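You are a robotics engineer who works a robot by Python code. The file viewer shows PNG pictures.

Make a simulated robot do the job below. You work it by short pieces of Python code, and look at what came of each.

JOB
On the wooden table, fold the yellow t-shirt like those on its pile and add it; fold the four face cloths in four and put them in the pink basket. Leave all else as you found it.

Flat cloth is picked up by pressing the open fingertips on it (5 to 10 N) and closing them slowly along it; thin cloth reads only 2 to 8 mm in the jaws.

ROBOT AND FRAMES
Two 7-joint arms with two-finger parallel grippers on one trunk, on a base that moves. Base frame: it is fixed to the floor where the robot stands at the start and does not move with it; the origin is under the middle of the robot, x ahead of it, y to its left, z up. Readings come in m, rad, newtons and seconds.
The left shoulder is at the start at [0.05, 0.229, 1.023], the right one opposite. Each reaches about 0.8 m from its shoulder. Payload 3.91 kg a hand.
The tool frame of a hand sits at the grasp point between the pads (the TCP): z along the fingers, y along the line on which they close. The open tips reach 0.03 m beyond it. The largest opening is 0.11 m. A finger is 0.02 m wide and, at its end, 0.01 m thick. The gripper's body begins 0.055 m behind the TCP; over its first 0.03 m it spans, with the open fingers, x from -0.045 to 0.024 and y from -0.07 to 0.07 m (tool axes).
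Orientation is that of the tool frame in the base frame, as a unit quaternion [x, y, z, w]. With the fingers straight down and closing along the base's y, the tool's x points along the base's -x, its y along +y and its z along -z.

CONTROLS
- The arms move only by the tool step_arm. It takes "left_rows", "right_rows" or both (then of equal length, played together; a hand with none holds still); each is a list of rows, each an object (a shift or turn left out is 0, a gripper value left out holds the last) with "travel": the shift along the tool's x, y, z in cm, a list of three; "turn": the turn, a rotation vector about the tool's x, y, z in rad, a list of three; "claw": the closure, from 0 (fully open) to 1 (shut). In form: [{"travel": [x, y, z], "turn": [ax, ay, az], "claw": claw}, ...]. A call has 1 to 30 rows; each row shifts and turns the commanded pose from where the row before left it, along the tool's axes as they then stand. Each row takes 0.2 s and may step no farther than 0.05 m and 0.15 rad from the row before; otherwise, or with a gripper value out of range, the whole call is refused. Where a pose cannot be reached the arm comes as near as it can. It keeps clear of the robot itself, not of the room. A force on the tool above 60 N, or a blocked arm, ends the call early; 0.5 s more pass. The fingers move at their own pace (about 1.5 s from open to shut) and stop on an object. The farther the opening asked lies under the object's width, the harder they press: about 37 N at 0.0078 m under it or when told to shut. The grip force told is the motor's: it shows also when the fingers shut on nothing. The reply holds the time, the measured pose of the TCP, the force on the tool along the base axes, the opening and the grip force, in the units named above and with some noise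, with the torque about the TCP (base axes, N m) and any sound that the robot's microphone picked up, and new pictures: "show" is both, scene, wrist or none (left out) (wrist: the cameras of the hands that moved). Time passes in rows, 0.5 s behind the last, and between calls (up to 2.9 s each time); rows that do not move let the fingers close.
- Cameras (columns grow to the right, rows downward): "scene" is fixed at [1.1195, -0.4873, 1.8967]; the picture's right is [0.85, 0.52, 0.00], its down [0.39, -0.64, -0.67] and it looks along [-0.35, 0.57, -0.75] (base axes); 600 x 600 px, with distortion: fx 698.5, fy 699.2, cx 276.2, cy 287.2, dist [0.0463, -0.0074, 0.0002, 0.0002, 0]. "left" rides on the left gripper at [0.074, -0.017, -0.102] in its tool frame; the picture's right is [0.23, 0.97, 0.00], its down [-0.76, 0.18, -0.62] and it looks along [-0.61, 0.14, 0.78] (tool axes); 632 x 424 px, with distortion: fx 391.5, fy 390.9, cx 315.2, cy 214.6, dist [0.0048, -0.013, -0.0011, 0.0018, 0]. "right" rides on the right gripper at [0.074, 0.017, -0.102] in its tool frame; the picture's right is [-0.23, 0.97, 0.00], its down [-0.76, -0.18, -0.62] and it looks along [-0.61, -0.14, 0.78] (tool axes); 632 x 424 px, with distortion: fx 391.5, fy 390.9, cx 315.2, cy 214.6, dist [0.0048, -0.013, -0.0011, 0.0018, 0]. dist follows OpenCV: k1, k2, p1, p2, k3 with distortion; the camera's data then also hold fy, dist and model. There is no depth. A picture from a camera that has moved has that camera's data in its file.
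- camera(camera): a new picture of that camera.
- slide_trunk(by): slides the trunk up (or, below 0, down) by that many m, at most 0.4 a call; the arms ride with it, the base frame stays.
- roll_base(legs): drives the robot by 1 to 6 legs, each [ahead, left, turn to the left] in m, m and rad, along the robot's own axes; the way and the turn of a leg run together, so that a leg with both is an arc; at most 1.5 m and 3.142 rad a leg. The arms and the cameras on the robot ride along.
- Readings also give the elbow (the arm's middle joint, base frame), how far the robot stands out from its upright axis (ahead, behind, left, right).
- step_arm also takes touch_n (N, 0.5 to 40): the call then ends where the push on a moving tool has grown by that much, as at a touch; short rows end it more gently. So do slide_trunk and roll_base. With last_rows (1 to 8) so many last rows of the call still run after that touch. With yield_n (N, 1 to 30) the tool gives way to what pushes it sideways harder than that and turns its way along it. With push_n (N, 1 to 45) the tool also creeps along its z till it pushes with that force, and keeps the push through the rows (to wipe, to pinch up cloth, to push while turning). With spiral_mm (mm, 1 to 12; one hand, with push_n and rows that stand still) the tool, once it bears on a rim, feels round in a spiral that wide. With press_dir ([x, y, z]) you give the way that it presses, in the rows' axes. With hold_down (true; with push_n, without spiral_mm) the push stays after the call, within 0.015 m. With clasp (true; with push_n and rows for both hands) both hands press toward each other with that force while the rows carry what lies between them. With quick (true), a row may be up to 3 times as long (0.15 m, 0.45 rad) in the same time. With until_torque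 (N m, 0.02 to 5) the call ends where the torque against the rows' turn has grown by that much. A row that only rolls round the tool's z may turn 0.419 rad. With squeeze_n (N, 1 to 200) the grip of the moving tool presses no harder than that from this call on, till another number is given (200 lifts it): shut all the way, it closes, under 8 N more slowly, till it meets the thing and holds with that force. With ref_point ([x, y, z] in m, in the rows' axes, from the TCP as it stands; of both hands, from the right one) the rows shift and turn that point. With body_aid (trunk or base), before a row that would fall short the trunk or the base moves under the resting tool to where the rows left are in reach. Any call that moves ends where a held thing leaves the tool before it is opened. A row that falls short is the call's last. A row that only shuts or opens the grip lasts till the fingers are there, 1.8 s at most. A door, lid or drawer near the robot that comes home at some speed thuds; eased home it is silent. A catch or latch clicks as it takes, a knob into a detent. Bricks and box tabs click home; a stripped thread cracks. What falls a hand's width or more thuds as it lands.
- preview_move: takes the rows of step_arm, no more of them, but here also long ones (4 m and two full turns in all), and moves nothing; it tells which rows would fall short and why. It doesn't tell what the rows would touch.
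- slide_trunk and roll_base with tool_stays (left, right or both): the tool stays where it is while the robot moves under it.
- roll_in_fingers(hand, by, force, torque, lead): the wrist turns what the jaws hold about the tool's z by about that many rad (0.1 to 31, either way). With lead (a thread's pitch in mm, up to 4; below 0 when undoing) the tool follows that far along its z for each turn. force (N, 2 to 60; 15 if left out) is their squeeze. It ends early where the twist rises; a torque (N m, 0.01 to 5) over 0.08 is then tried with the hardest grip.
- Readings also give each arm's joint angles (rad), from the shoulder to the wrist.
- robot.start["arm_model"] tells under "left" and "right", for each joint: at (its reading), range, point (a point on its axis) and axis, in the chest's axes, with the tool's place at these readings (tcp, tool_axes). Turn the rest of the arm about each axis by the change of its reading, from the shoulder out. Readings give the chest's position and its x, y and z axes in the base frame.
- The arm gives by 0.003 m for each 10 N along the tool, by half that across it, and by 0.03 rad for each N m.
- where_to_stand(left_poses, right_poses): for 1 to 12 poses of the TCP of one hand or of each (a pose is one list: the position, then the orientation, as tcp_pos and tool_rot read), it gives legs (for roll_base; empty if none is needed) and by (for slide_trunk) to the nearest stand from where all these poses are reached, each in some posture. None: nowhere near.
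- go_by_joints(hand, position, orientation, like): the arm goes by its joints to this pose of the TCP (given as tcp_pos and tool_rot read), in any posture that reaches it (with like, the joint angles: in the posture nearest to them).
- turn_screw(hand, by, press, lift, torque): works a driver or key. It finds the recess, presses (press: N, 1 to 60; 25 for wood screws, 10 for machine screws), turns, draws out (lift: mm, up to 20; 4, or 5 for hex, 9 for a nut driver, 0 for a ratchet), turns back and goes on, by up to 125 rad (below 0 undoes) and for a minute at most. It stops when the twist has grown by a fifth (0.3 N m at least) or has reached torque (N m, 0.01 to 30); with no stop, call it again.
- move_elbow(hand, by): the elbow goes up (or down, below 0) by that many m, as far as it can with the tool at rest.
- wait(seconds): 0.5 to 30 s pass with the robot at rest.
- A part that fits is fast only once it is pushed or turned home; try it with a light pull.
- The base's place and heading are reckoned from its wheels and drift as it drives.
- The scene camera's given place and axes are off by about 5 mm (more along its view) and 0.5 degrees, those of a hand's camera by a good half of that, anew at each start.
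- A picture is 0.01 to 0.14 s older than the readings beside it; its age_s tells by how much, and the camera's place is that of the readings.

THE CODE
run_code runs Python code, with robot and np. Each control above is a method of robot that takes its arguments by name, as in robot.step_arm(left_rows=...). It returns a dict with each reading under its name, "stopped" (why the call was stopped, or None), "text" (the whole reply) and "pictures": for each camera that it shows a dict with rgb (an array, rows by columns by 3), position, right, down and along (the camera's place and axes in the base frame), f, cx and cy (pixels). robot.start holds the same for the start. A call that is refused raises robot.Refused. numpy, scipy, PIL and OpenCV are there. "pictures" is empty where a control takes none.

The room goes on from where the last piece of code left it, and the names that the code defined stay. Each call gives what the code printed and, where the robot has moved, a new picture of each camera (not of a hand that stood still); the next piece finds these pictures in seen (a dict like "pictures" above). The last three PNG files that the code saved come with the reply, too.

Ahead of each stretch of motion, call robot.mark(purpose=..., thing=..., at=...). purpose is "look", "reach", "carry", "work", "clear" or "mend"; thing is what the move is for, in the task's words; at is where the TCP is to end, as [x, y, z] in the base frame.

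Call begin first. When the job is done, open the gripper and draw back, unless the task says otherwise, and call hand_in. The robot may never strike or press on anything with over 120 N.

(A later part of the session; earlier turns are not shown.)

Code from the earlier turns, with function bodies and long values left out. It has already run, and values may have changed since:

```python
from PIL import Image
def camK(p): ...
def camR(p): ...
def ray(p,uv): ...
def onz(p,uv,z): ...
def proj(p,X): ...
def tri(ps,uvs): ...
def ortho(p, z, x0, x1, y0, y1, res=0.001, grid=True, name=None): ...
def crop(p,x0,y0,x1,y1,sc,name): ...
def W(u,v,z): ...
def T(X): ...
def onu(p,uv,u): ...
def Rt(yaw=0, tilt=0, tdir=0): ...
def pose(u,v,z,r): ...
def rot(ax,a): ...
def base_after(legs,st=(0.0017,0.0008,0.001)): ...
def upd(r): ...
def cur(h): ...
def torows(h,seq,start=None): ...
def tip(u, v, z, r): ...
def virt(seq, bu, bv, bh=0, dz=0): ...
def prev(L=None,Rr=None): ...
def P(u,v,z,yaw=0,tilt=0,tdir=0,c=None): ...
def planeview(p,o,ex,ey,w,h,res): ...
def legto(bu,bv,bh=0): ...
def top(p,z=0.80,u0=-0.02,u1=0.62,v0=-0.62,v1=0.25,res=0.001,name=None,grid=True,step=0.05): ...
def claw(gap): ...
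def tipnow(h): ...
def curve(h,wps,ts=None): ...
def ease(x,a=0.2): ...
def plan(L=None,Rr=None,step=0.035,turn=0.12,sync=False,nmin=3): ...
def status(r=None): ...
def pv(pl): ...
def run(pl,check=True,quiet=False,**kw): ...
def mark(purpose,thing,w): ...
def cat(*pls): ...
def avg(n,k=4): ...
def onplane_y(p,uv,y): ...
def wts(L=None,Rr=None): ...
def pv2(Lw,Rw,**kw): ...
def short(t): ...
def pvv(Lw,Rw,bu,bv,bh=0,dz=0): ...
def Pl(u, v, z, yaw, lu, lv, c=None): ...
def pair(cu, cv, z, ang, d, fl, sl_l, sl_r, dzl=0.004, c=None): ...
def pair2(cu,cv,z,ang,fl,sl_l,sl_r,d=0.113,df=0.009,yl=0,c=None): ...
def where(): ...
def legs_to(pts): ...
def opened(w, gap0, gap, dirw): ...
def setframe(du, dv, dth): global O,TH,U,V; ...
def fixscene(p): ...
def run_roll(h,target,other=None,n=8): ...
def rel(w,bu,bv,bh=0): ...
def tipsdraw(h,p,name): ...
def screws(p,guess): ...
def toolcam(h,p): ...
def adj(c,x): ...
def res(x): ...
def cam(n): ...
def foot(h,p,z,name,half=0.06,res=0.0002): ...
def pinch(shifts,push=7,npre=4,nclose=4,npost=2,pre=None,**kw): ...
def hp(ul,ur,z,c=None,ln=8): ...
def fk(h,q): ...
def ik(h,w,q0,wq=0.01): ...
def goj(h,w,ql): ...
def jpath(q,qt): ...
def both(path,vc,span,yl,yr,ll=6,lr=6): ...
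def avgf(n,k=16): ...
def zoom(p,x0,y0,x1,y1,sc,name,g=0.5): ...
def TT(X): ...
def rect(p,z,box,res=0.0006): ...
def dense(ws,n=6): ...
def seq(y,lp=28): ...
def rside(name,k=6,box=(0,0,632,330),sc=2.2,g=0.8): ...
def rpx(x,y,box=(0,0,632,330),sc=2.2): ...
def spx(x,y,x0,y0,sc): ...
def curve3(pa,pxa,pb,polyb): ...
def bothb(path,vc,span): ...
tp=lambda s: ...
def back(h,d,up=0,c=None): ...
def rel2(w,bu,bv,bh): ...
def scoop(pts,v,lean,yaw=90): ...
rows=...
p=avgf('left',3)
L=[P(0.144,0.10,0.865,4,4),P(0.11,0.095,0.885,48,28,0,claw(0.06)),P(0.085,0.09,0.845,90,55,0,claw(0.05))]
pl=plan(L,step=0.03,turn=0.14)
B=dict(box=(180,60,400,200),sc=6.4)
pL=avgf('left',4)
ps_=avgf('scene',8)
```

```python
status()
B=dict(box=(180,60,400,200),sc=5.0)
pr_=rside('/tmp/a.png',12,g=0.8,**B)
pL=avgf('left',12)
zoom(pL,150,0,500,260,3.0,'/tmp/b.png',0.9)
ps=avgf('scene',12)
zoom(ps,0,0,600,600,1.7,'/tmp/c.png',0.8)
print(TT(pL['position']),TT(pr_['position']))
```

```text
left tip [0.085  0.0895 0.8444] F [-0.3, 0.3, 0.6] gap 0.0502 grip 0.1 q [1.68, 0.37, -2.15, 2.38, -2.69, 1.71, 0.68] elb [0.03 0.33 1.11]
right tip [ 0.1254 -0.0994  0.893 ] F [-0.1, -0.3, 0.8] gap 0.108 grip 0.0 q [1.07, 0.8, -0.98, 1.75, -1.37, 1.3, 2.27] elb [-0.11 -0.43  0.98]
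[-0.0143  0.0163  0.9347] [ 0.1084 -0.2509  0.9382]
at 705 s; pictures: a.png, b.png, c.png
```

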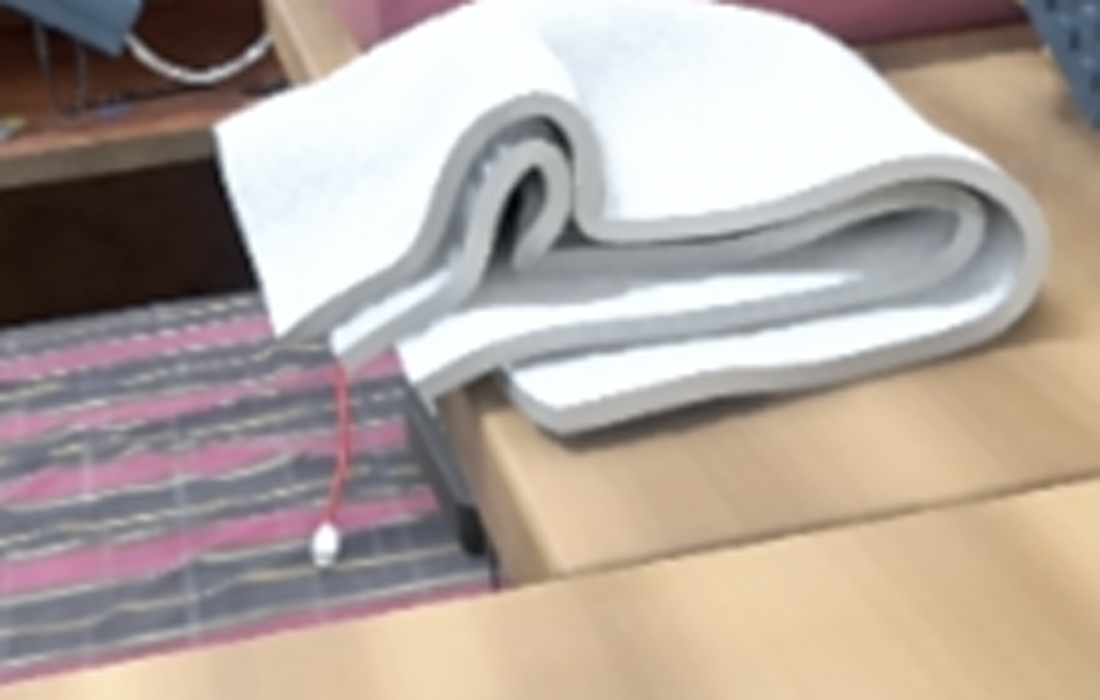

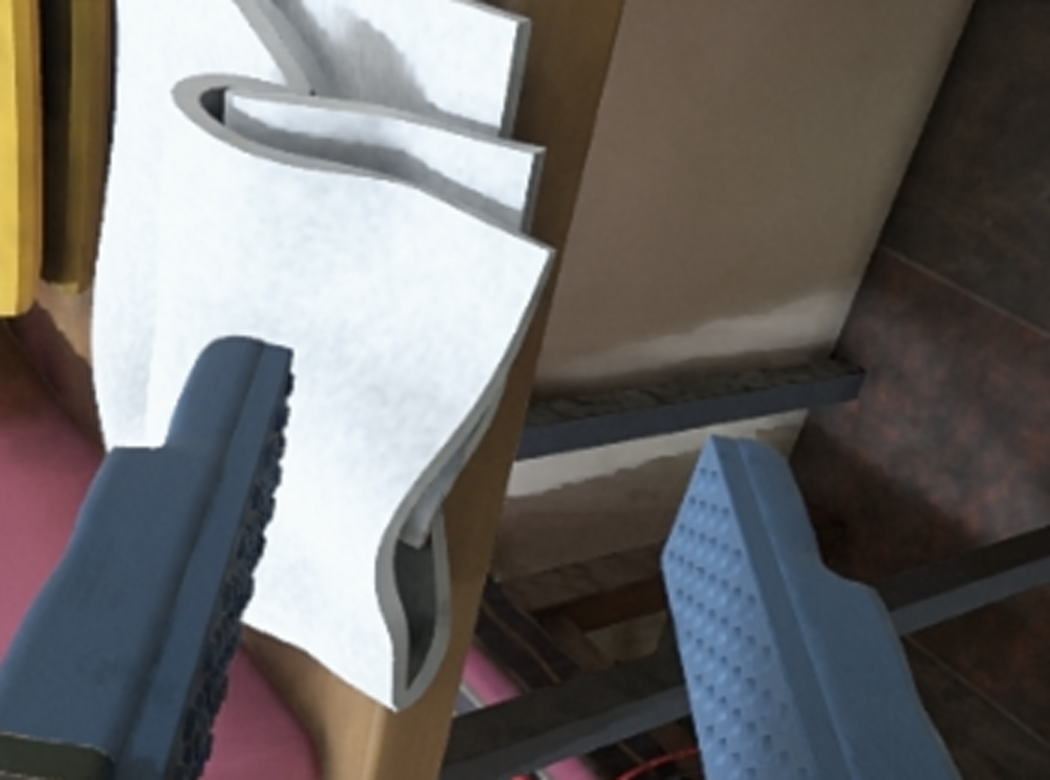

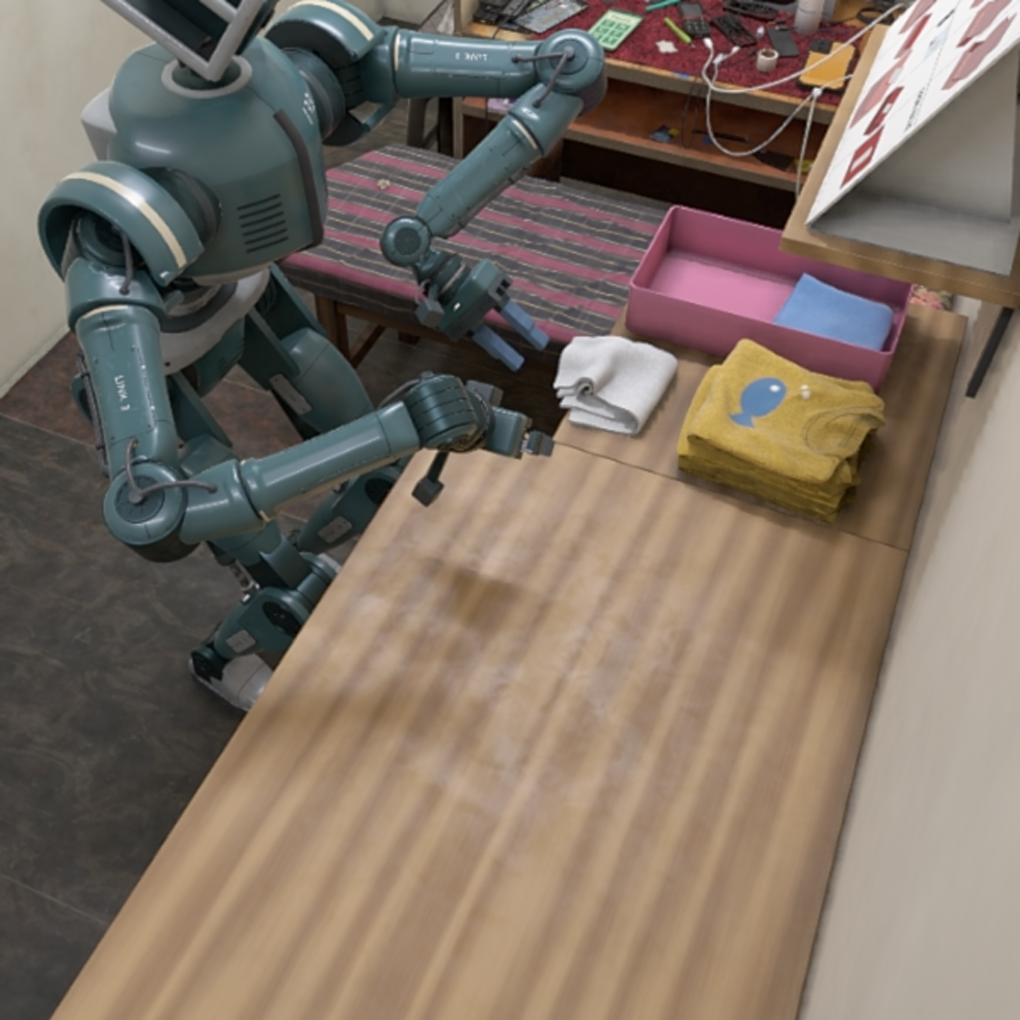

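```python
pairs={'L1':((278,337),(553,250)),'L2':((343,357),(540,149)),'L3':((423,395),(525,20)),'crease':((216,128),(396,708)),'loop':((540,93),(174,90))}
for k,(a,b) in pairs.items():
    X,e=tri([pr_,pL],[rpx(*a,**B),spx(*b,150,0,3.0)]);print(k,TT(X),e)
for k,a in {'L4':(560,432),'fold':(1030,300),'edge':(552,575)}.items():
    print(k,TT(onz(pr_,rpx(*a,**B),0.803)[0]))
```

```text
L1 [0.1207 0.0783 0.8117] [array([ 0.2, -0.6]), array([-1.2,  0.1])]
L2 [0.1307 0.0666 0.8106] [array([ 0.3, -0.7]), array([-1.3,  0.1])]
L3 [0.1423 0.0514 0.8087] [array([-0.2,  0.3]), array([0.5, 0. ])]
crease [0.1161 0.1672 0.8263] [array([ 0.5, -1.5]), array([-2.9,  0.2])]
loop [0.1714 0.0733 0.8509] [array([-0.2,  0.9]), array([1.6, 0. ])]
L4 [0.1622 0.0404 0.803 ]
fold [0.2523 0.0599 0.803 ]
edge [ 0.1509 -0.0037  0.803 ]
at 705 s; pictures: none, as the robot has not moved
```

```python
for n in ['yl','yr','ll','lr','span','vc']:
    print(n,globals().get(n))
print(where())
w=scoop([(0.092,0.802,0.06),(0.112,0.795,0.06),(0.125,0.796,0.06)],0.085,64)
print(pv(plan(w,None)))
zoom(pL,270,0,370,250,4.0,'/tmp/b.png',1.6)
```

```text
yl 22
yr -270
ll None
lr None
span None
vc -0.68
(array([-0.336,  0.023]), -4.0)
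every row is in reach
at 705 s; pictures: scene, b.png
```

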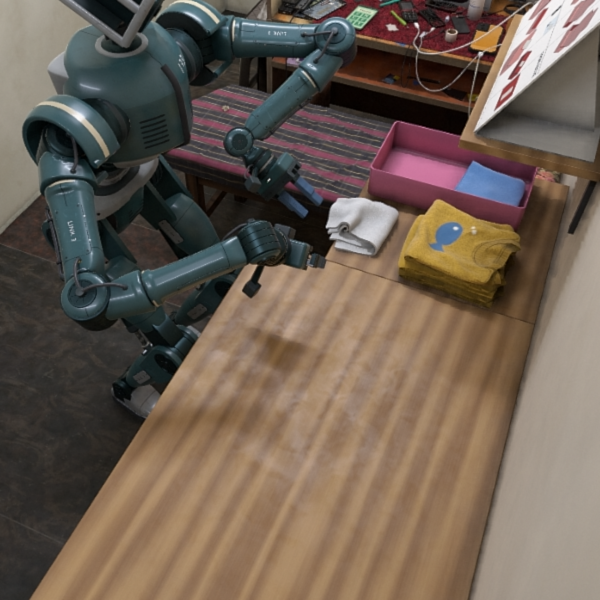

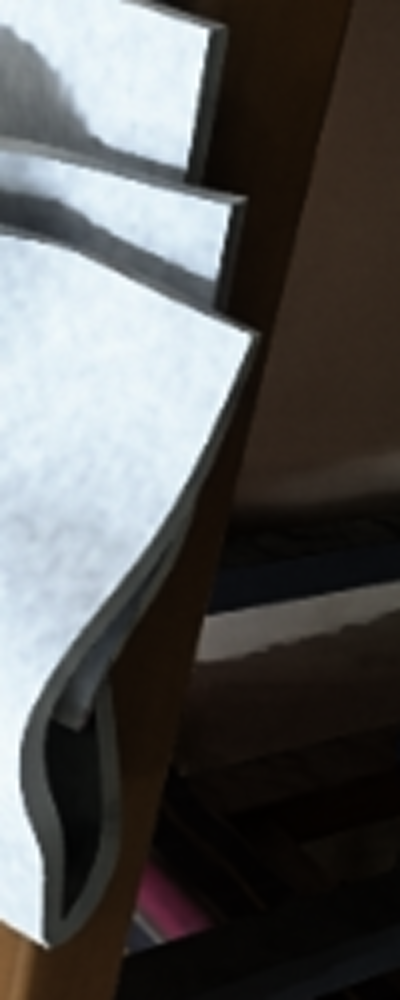

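```python
w=scoop([(0.088,0.806,0.06),(0.108,0.796,0.06),(0.119,0.797,0.06)],0.085,64)
mark('mend','white face cloth',w[-1])
run(plan(w,None,step=0.015),touch_n=5)
B=dict(box=(230,70,400,200),sc=6.0)
pr_=rside('/tmp/a.png',12,g=0.9,**B)
pL2=avgf('left',12)
zoom(pL2,200,0,500,280,3.0,'/tmp/b.png',1.0)
print(TT(pL2['position']))
```

```text
left tip [0.1329 0.0853 0.825 ] F [-0.7, 0.5, 0.4] gap 0.0608 grip 0.0 q [1.68, 0.27, -2.32, 2.2, -2.86, 1.66, 0.78] elb [0.03 0.3  1.1 ]
right tip [ 0.1253 -0.0994  0.8929] F [0.1, -0.3, 1.1] gap 0.108 grip 0.1 q [1.06, 0.8, -0.98, 1.75, -1.37, 1.3, 2.27] elb [-0.11 -0.43  0.98]
t 708.1 stopped: None
  > left joints allow a turn about the tool's z of: [4.014, -2.094]
  > stops so far: 1
[0.0211 0.0114 0.8989]
at 708 s; pictures: scene, left, a.png, b.png
```

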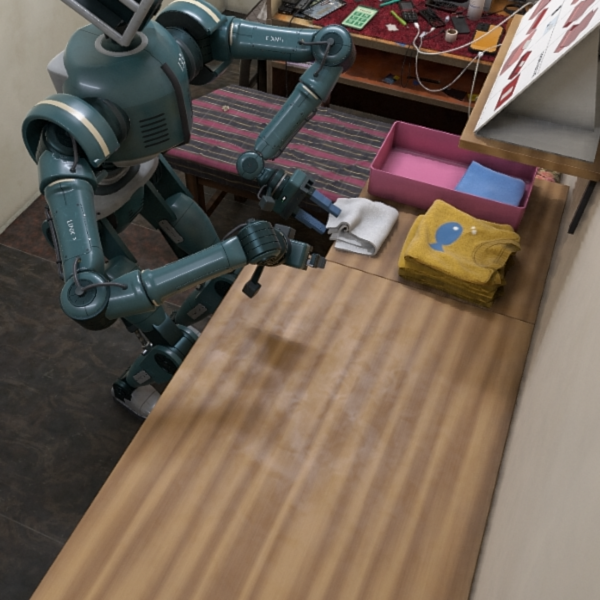

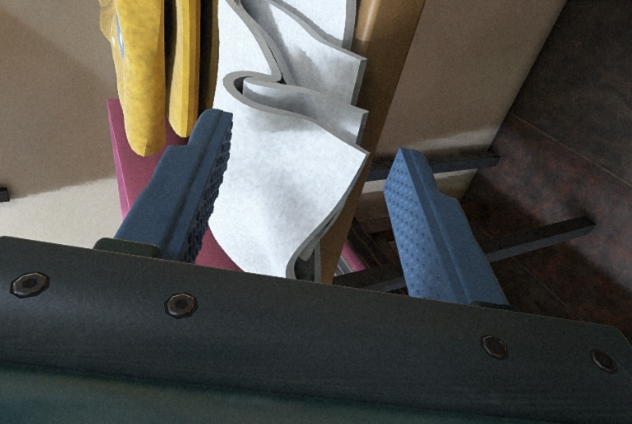

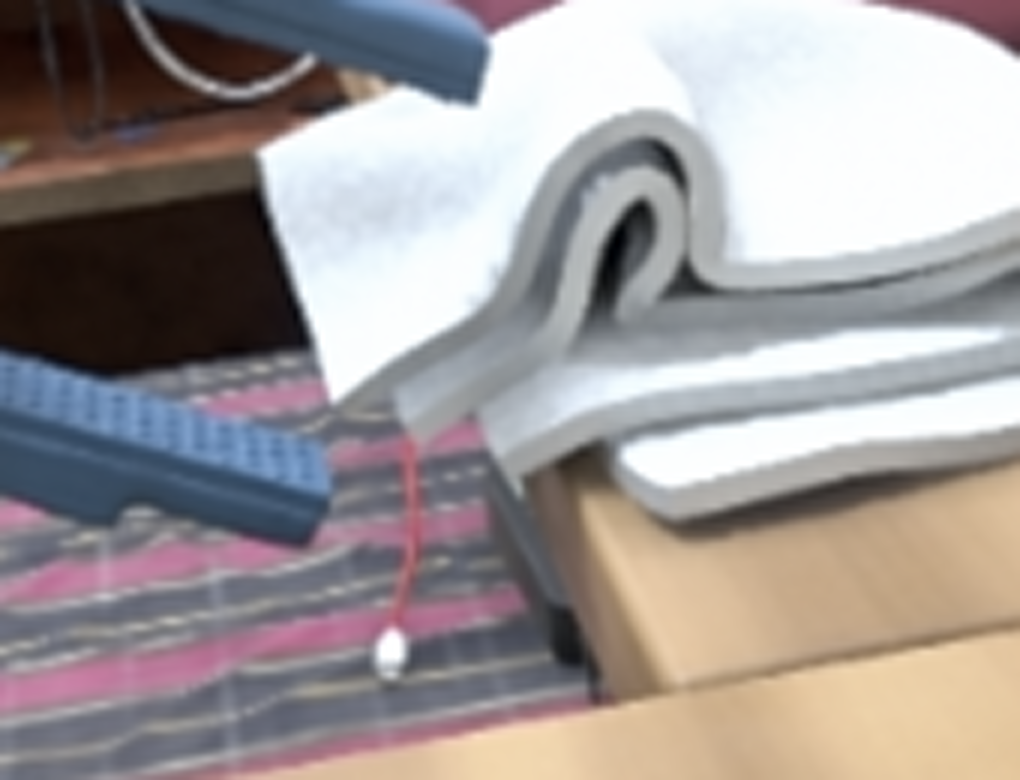

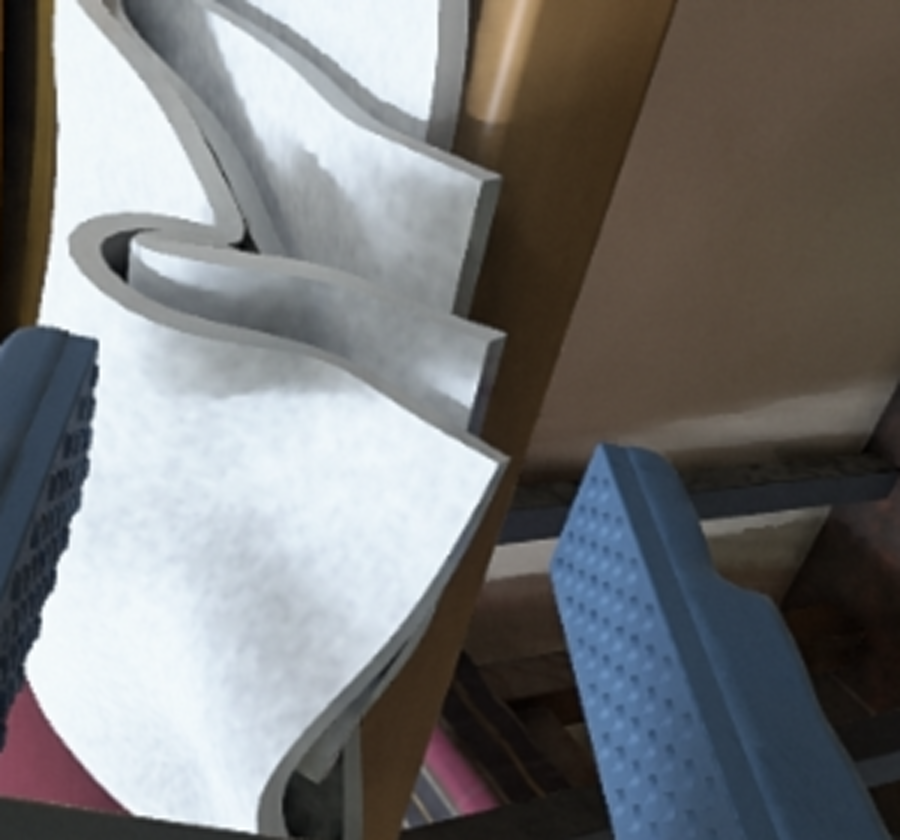

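```python
pairs={'padnear':((331,495),(604,444)),'padfar':((322,446),(553,570)),'L1':((333,405),(507,461)),'L2':((414,436),(502,336)),'L3':((514,480),(497,180)),'upnear':((478,105),(97,340))}
for k,(a,b) in pairs.items():
    X,e=tri([pr_,pL2],[rpx(*a,**B),spx(*b,200,0,3.0)]);print(k,TT(X),e)
# L1 end edge
_=curve3(pL2,[spx(*b,200,0,3.0) for b in [(470,535),(430,600),(380,660)]],pr_,[rpx(*a,**B) for a in [(333,405),(300,310),(280,220),(258,155)]])
# L2's end edge, two left views
_=curve3(pL2,[spx(*b,200,0,3.0) for b in [(478,425)]],pr_,[rpx(*a,**B) for a in [(414,436),(398,398),(385,360)]])
```

```text
padnear [0.1182 0.0751 0.7988] [array([ 0.5, -1. ]), array([-2.7, -0.1])]
padfar [0.1184 0.0951 0.7984] [array([ 0.5, -1.1]), array([-2.6, -0.1])]
L1 [0.1204 0.0783 0.8111] [array([ 0.4, -1. ]), array([-2.6, -0. ])]
L2 [0.1309 0.0669 0.8092] [array([ 0.3, -0.7]), array([-1.8,  0. ])]
L3 [0.143  0.0521 0.807 ] [array([ 0., -0.]), array([-0.1, -0. ])]
upnear [0.147  0.0758 0.8543] [array([-0. ,  0.2]), array([ 0.4, -0. ])]
[0.1206 0.0897 0.8113] 0.2
[0.1195 0.0991 0.8152] 0.0
[0.1184 0.1078 0.821 ] 0.1
[0.1315 0.08   0.8069] 0.0
at 708 s; pictures: none, as the robot has not moved
```

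```python
w=scoop([(0.1295,0.798,0.06),(0.1295,0.808,0.052),(0.130,0.817,0.042),(0.133,0.826,0.034)],0.0855,64)
mark('mend','white face cloth',w[-1])
run(plan(w,None,step=0.005),touch_n=5)
pr_=rside('/tmp/a.png',12,g=0.9,**B)
pL2=avgf('left',12)
zoom(pL2,200,0,500,280,3.0,'/tmp/b.png',1.0)
```

```text
left tip [0.141  0.0854 0.8425] F [-0.5, 0.3, 0.4] gap 0.0357 grip 0.1 q [1.72, 0.3, -2.29, 2.21, -2.84, 1.64, 0.76] elb [0.03 0.31 1.12]
right tip [ 0.1253 -0.0994  0.8929] F [0.0, -0.3, 1.0] gap 0.108 grip 0.0 q [1.06, 0.8, -0.98, 1.75, -1.37, 1.3, 2.27] elb [-0.11 -0.43  0.98]
t 710.3 stopped: None
  > left joints allow a turn about the tool's z of: [4.014, -2.269]
  > stops so far: 1
at 710 s; pictures: scene, left, a.png, b.png
```

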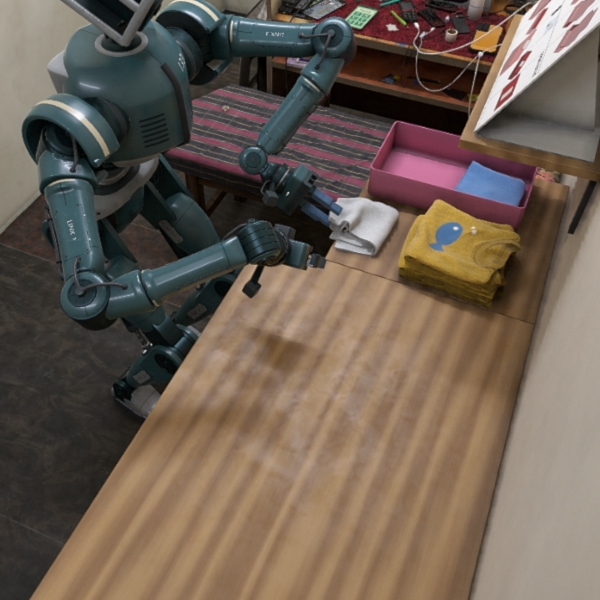

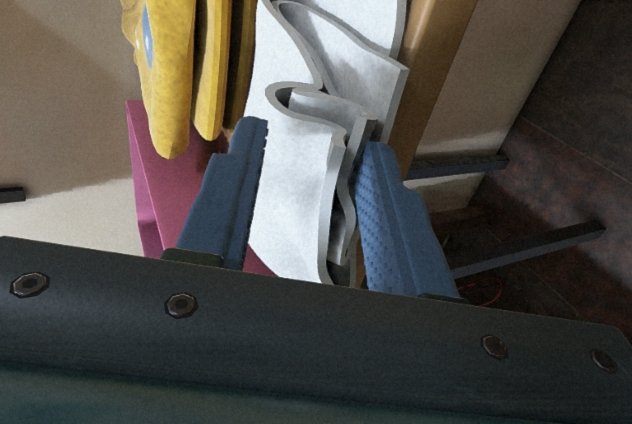

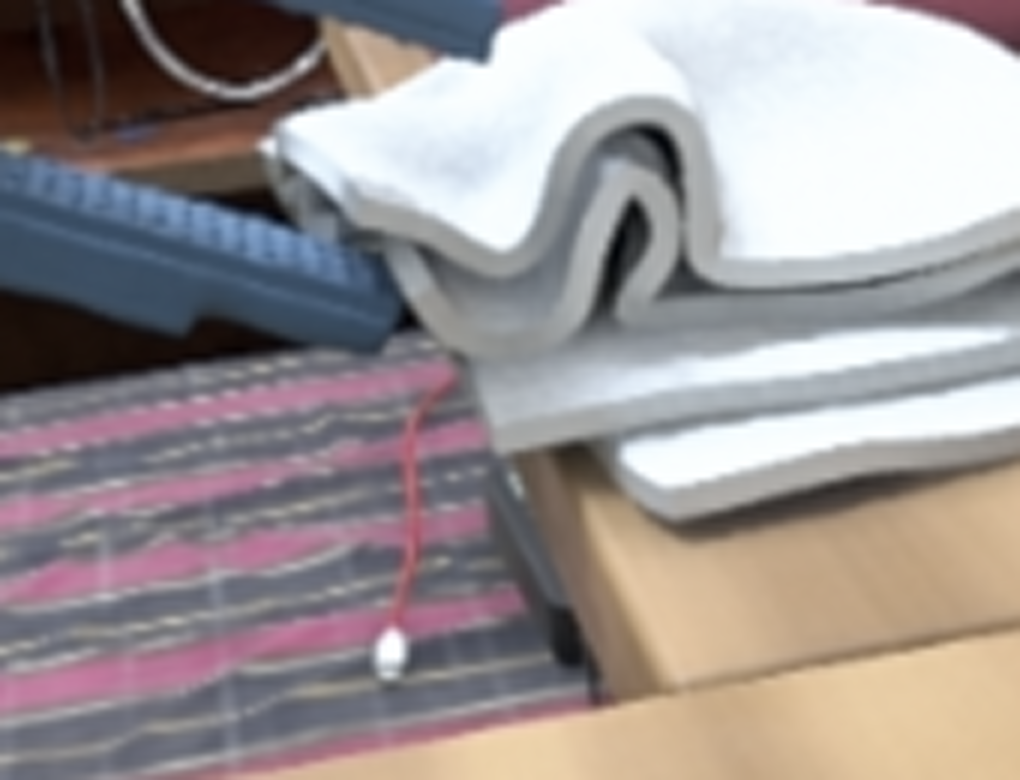

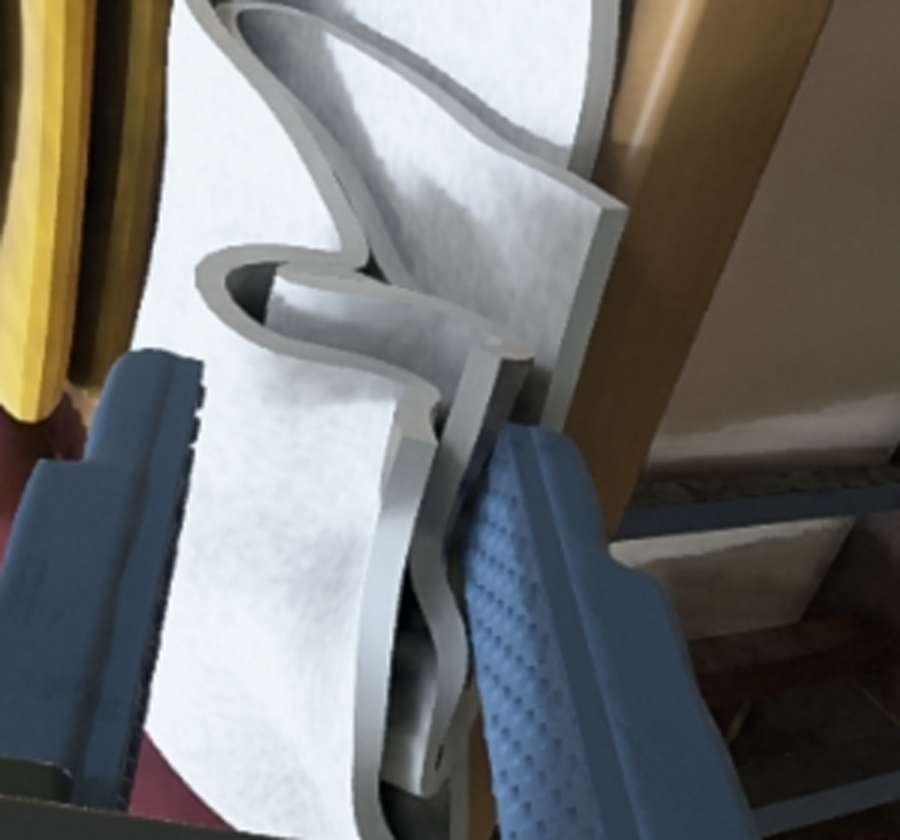

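```python
pairs={'padnear':((401,303),(506,424)),'L1':((356,217),(418,441)),'L2':((390,243),(512,356)),'L3':((502,442),(614,210))}
p,r=cur('left');tp=p+r.apply([0,0,0.03])
for k,(a,b) in pairs.items():
    X,e=tri([pr_,pL2],[rpx(*a,**B),spx(*b,200,0,3.0)]);print(k,TT(X),r.inv().apply(X-tp).round(4),e)
B2=dict(box=(300,120,360,175),sc=16.0)
zoom(pr_,*B2['box'],B2['sc'],'/tmp/a.png',0.9);Image.open('/tmp/a.png').rotate(180).save('/tmp/a.png')
```

```text
padnear [0.1323 0.0757 0.8265] [ 0.0097  0.0182 -0.001 ] [array([ 0.1, -0.2]), array([-0.5,  0. ])]
L1 [0.1278 0.075  0.8413] [ 0.0105  0.0068 -0.0115] [array([-0.3,  0.7]), array([1.7, 0.1])]
L2 [0.1291 0.0644 0.8363] [ 0.021   0.0108 -0.0081] [array([ 1.8, -4. ]), array([-10.7,  -0.8])]
L3 [0.142  0.0517 0.8131] [0.0337 0.0262 0.0136] [array([-0.1,  0.1]), array([0.1, 0. ])]
at 710 s; pictures: a.png
```

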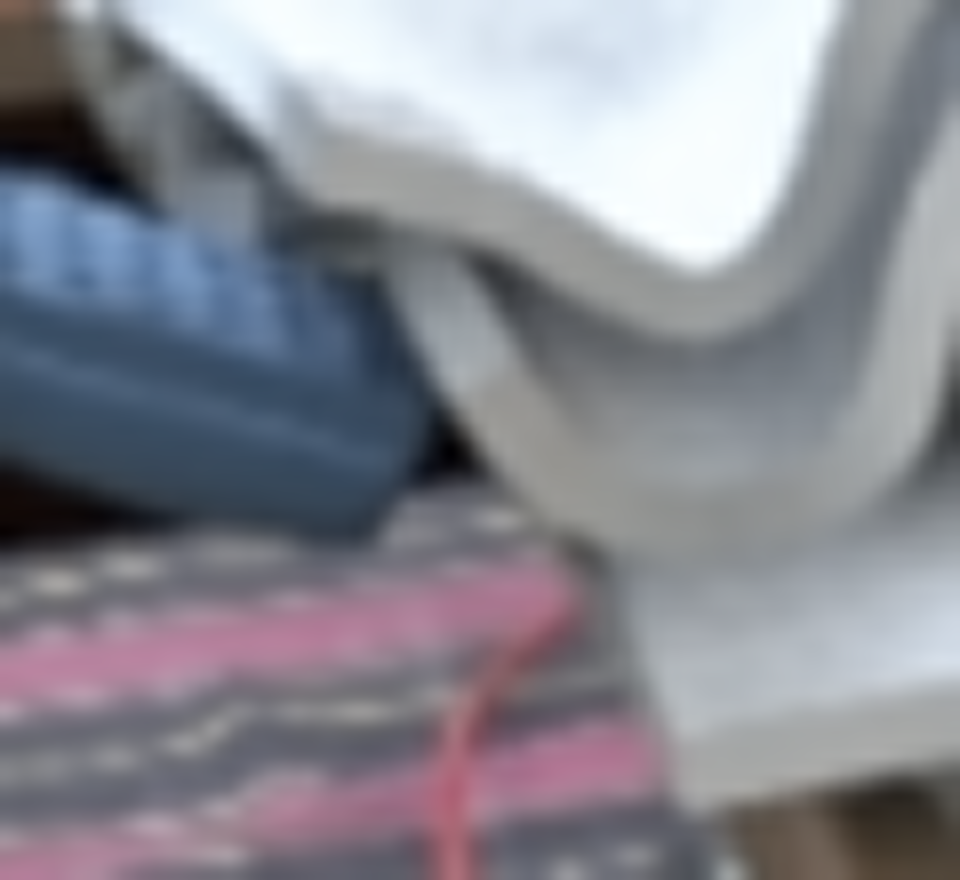

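```python
w=scoop([(0.1315,0.835,0.033),(0.132,0.843,0.032)],0.082,64)
mark('mend','white face cloth',w[-1])
run(plan(w,None,step=0.005),touch_n=5)
pr_=rside('/tmp/a.png',12,g=0.9,**B)
pL2=avgf('left',12)
zoom(pL2,200,0,500,280,3.0,'/tmp/b.png',1.0)
```

```text
left tip [0.139  0.0819 0.8578] F [-0.3, 0.6, 0.4] gap 0.0326 grip 0.0 q [1.77, 0.29, -2.27, 2.24, -2.78, 1.65, 0.75] elb [0.03 0.31 1.13]
right tip [ 0.1254 -0.0994  0.893 ] F [-0.1, -0.4, 0.9] gap 0.108 grip 0.0 q [1.07, 0.8, -0.98, 1.75, -1.37, 1.3, 2.27] elb [-0.11 -0.43  0.98]
t 711.8 stopped: None
  > left joints allow a turn about the tool's z of: [4.189, -2.269]
  > stops so far: 1
at 712 s; pictures: scene, left, a.png, b.png
```

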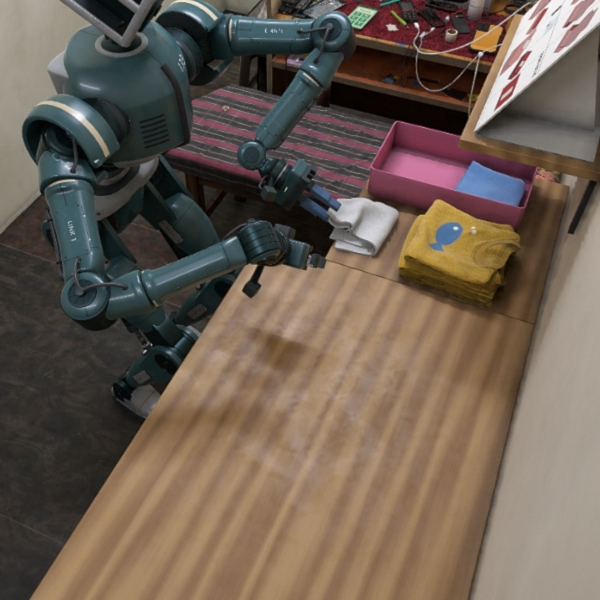

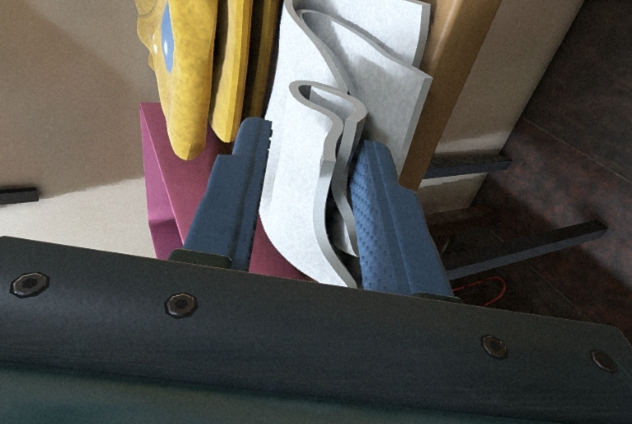

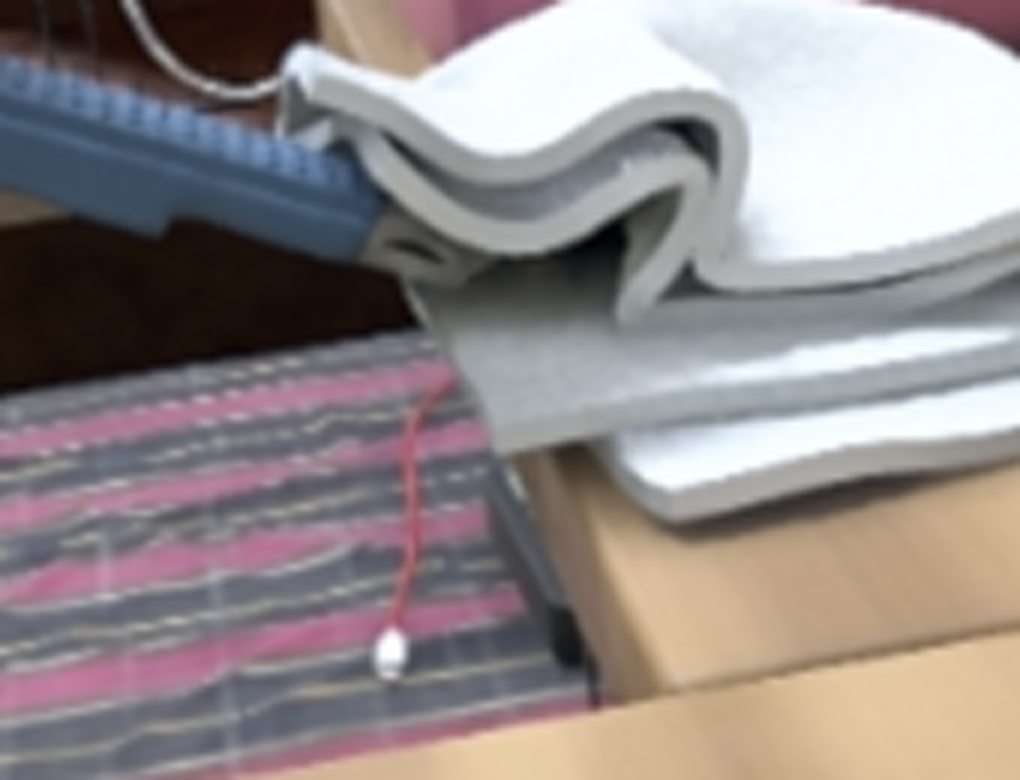

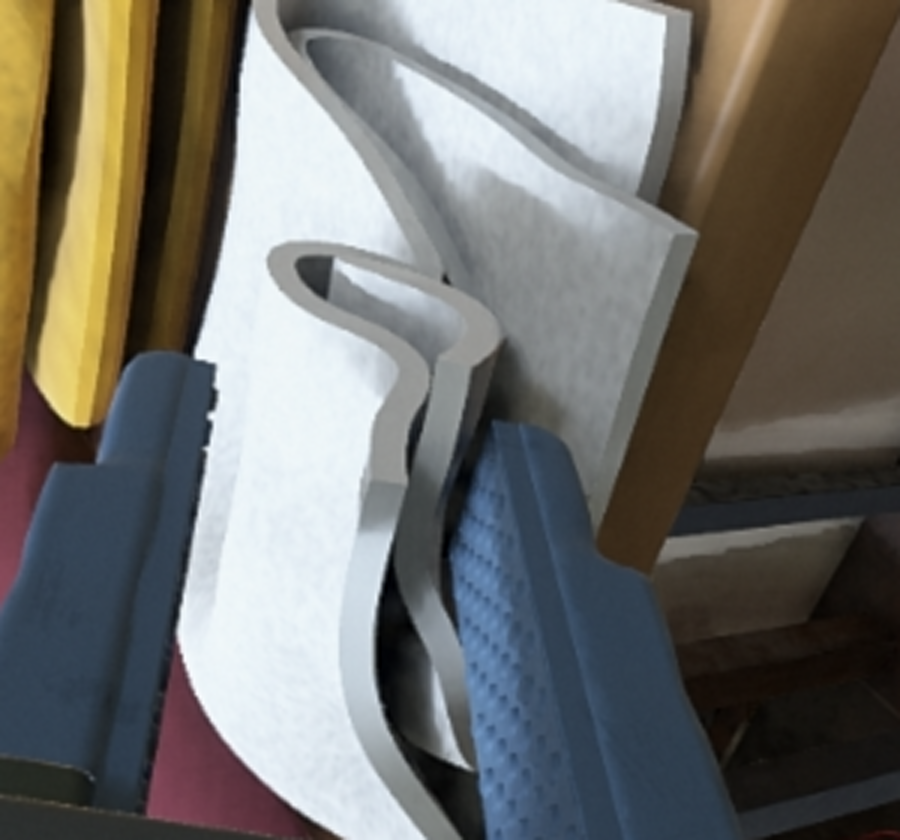

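```python
w=scoop([(0.137,0.843,0.030),(0.139,0.843,0.02),(0.139,0.843,0.0)],0.079,64)
mark('mend','white face cloth',w[-1])
pl=plan(w,None,step=0.004);pl['left']+=[pl['left'][-1]]*4
run(pl,squeeze_n=32)
pr_=rside('/tmp/a.png',12,g=0.9,**B)
pL2=avgf('left',12)
zoom(pL2,200,0,500,280,3.0,'/tmp/b.png',1.0)
```

```text
left tip [0.1418 0.0789 0.8489] F [-0.5, 0.5, 0.6] gap 0.0043 grip 37.8 q [1.75, 0.28, -2.28, 2.22, -2.8, 1.63, 0.75] elb [0.03 0.3  1.13]
right tip [ 0.1254 -0.0994  0.8929] F [0.0, -0.2, 0.9] gap 0.108 grip 0.1 q [1.07, 0.8, -0.98, 1.75, -1.37, 1.3, 2.27] elb [-0.11 -0.43  0.98]
t 713.6 stopped: None
  > left joints allow a turn about the tool's z of: [4.014, -2.269]
  > stops so far: 1
at 714 s; pictures: scene, left, a.png, b.png
```

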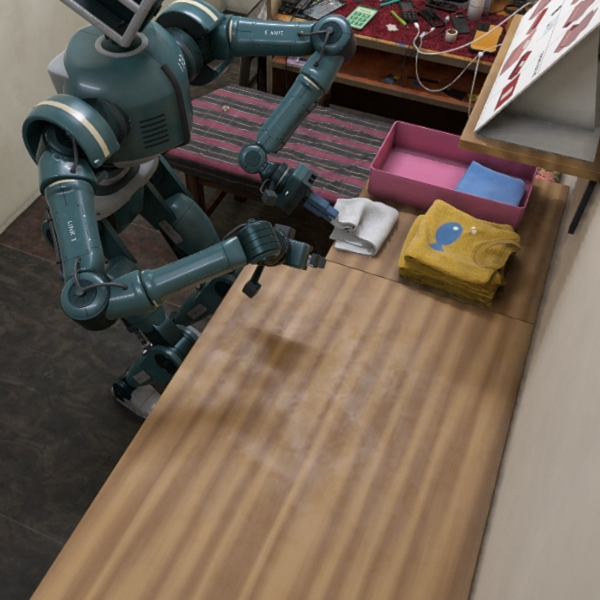

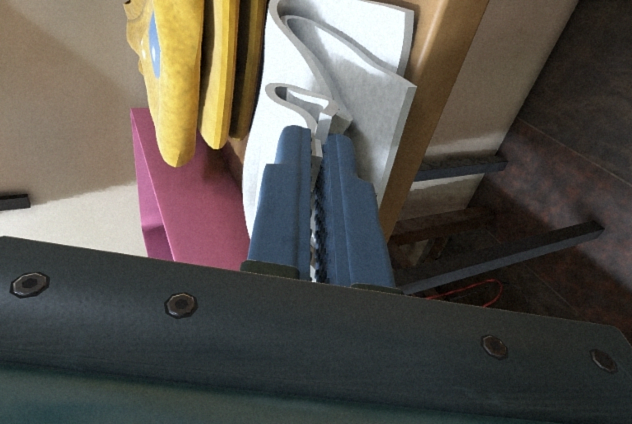

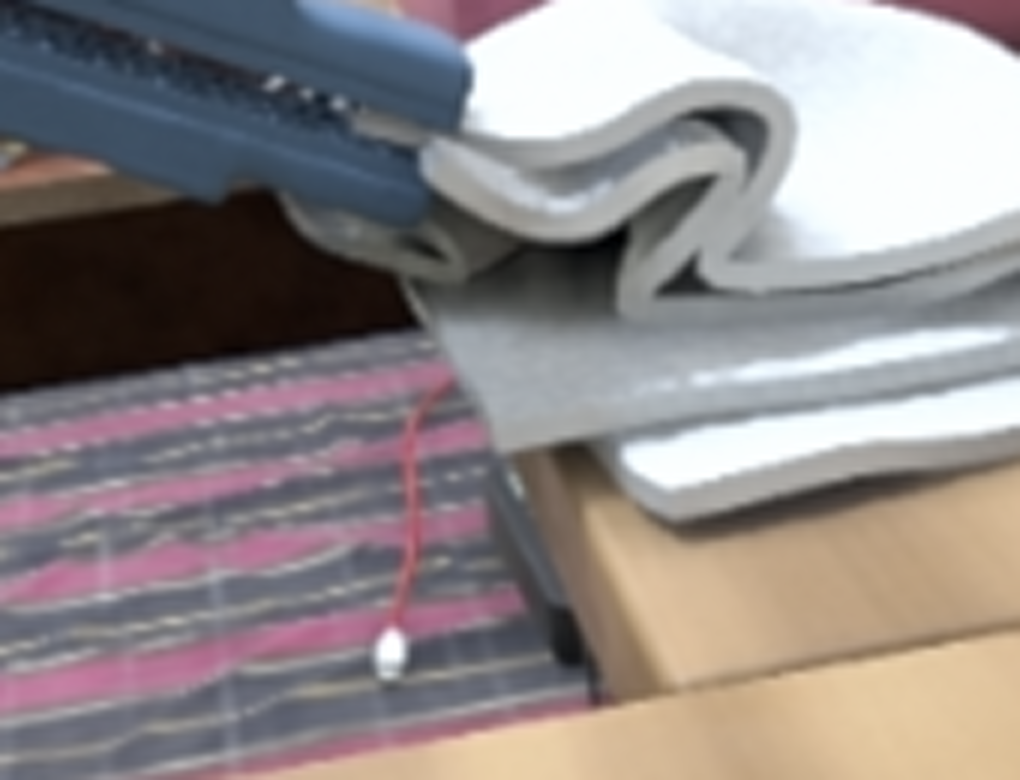

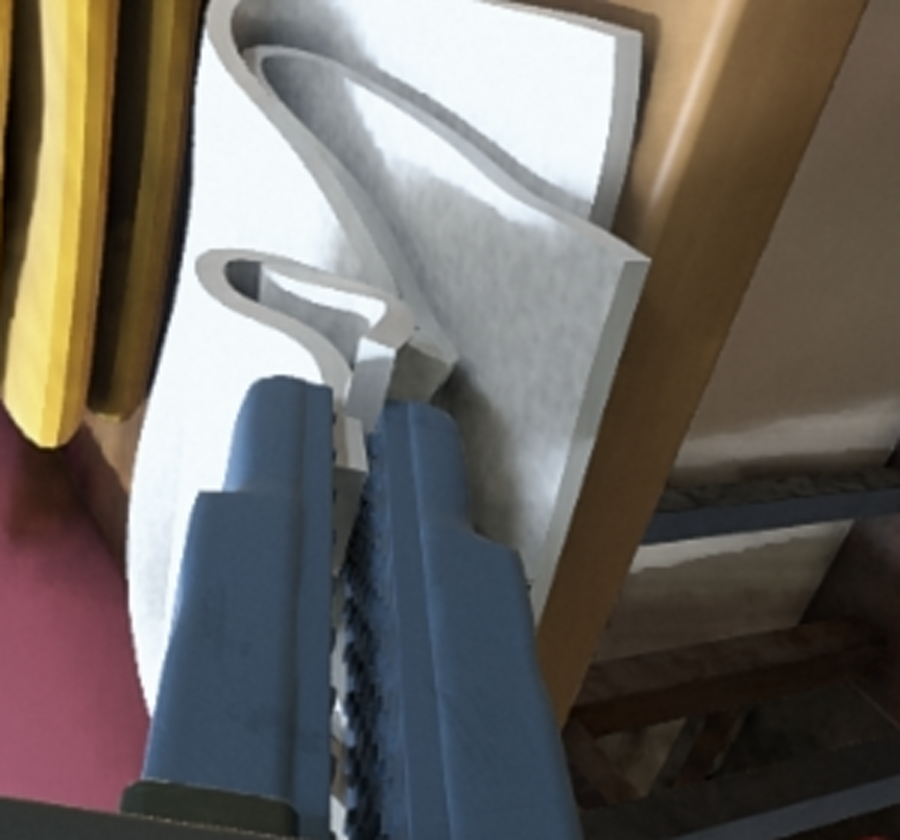

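```python
Lw=[P(0.15,0.072,0.90,90,56),Pl(0.165,0.045,1.0,90,36,-14),Pl(0.16,-0.005,1.12,90,14,-34),Pl(0.12,-0.06,1.21,90,0,-45)]
Rw=[Pl(0.12,-0.17,0.92,-269,0,48),Pl(0.115,-0.25,0.96,-270,0,56),Pl(0.11,-0.29,0.99,-270,0,62,claw(0.06))]
pl=plan(Lw,Rw,step=0.025)
print(len(pl['left']),pv(pl))
if 'every row' in pv(pl):
    mark('mend','white face cloth',Lw[-1])
    run(pl)
    pr_=avgf('right',8);ps=avgf('scene',8)
    zoom(ps,150,80,450,380,3.2,'/tmp/c.png',0.8)
    zoom(pr_,0,0,632,424,1.6,'/tmp/a.png',0.8)
```

```text
21 every row is in reach
left tip [ 0.122  -0.0601  1.21  ] F [-0.3, 0.1, -0.3] gap 0.0045 grip 36.8 q [2.06, 0.37, -1.38, 1.31, -0.87, 1.3, -0.4] elb [-0.01  0.33  1.23]
right tip [ 0.1102 -0.2892  0.9909] F [-0.1, -0.6, 1.2] gap 0.06 grip 0.0 q [1.02, 1.09, -0.71, 1.38, -0.81, 1.65, 1.86] elb [-0.18 -0.48  1.02]
t 718.3 stopped: None
  > left joints allow a turn about the tool's z of: [2.618, -4.014]
  > right joints allow a turn about the tool's z of: [1.222, -5.061]
  > stops so far: 1
at 719 s; pictures: scene, right, left, c.png, a.png
```

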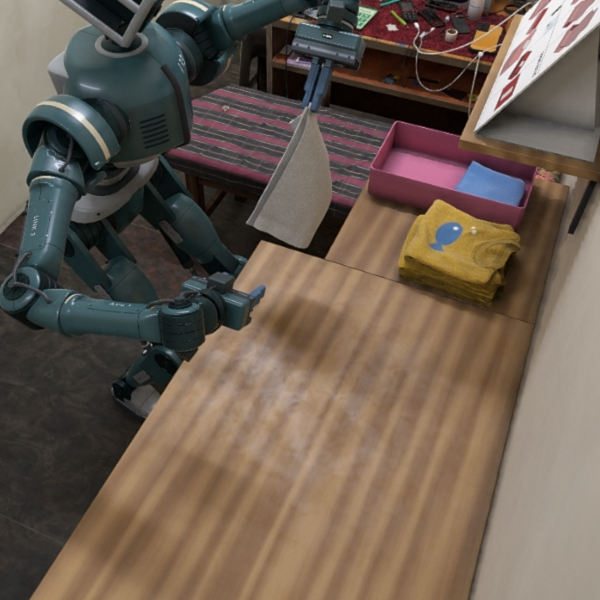

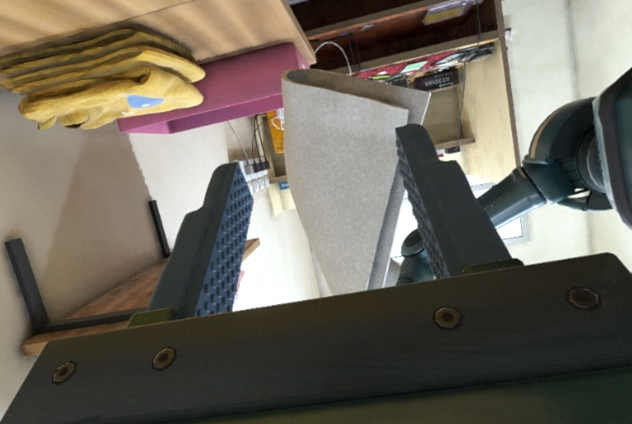

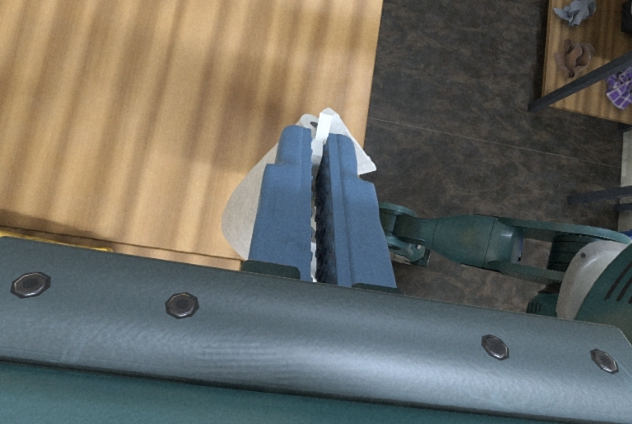

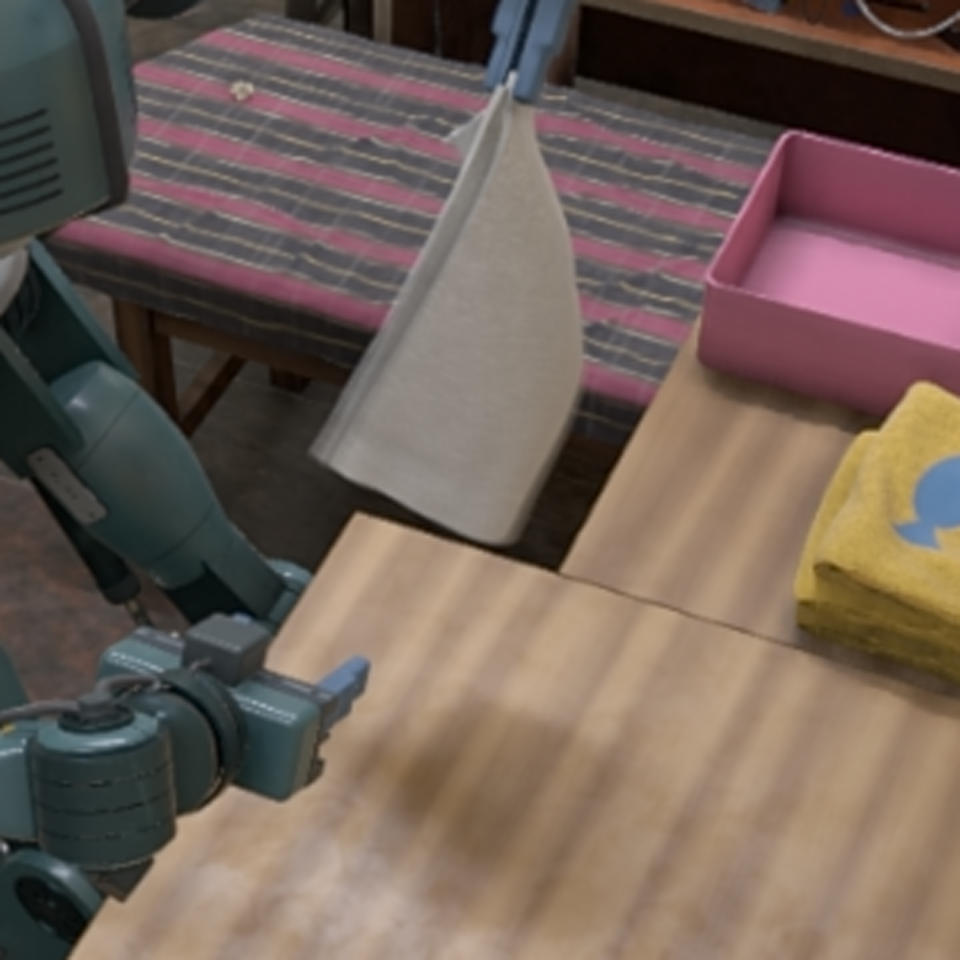

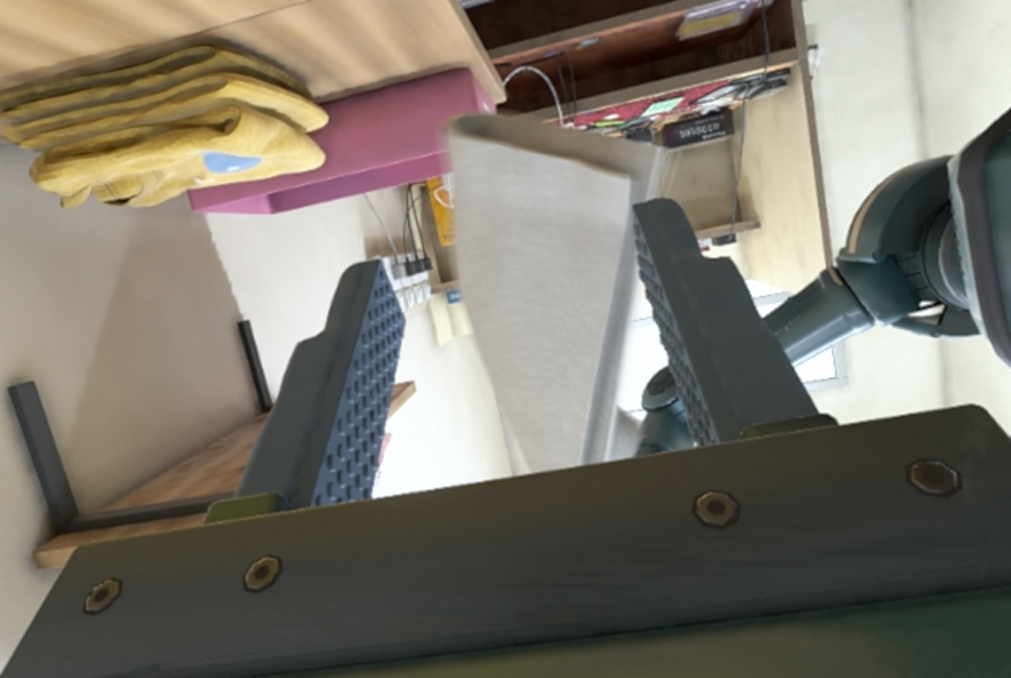

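```python
pr_=avgf('right',8);ps=avgf('scene',8);pL=avgf('left',8)
zoom(ps,230,90,350,270,5.0,'/tmp/c.png',0.8)
zoom(pr_,260,40,470,300,3.5,'/tmp/a.png',0.9)
zoom(pL,200,80,420,280,4,'/tmp/b.png',1.3)
```

```text
at 721 s; pictures: c.png, a.png, b.png
```

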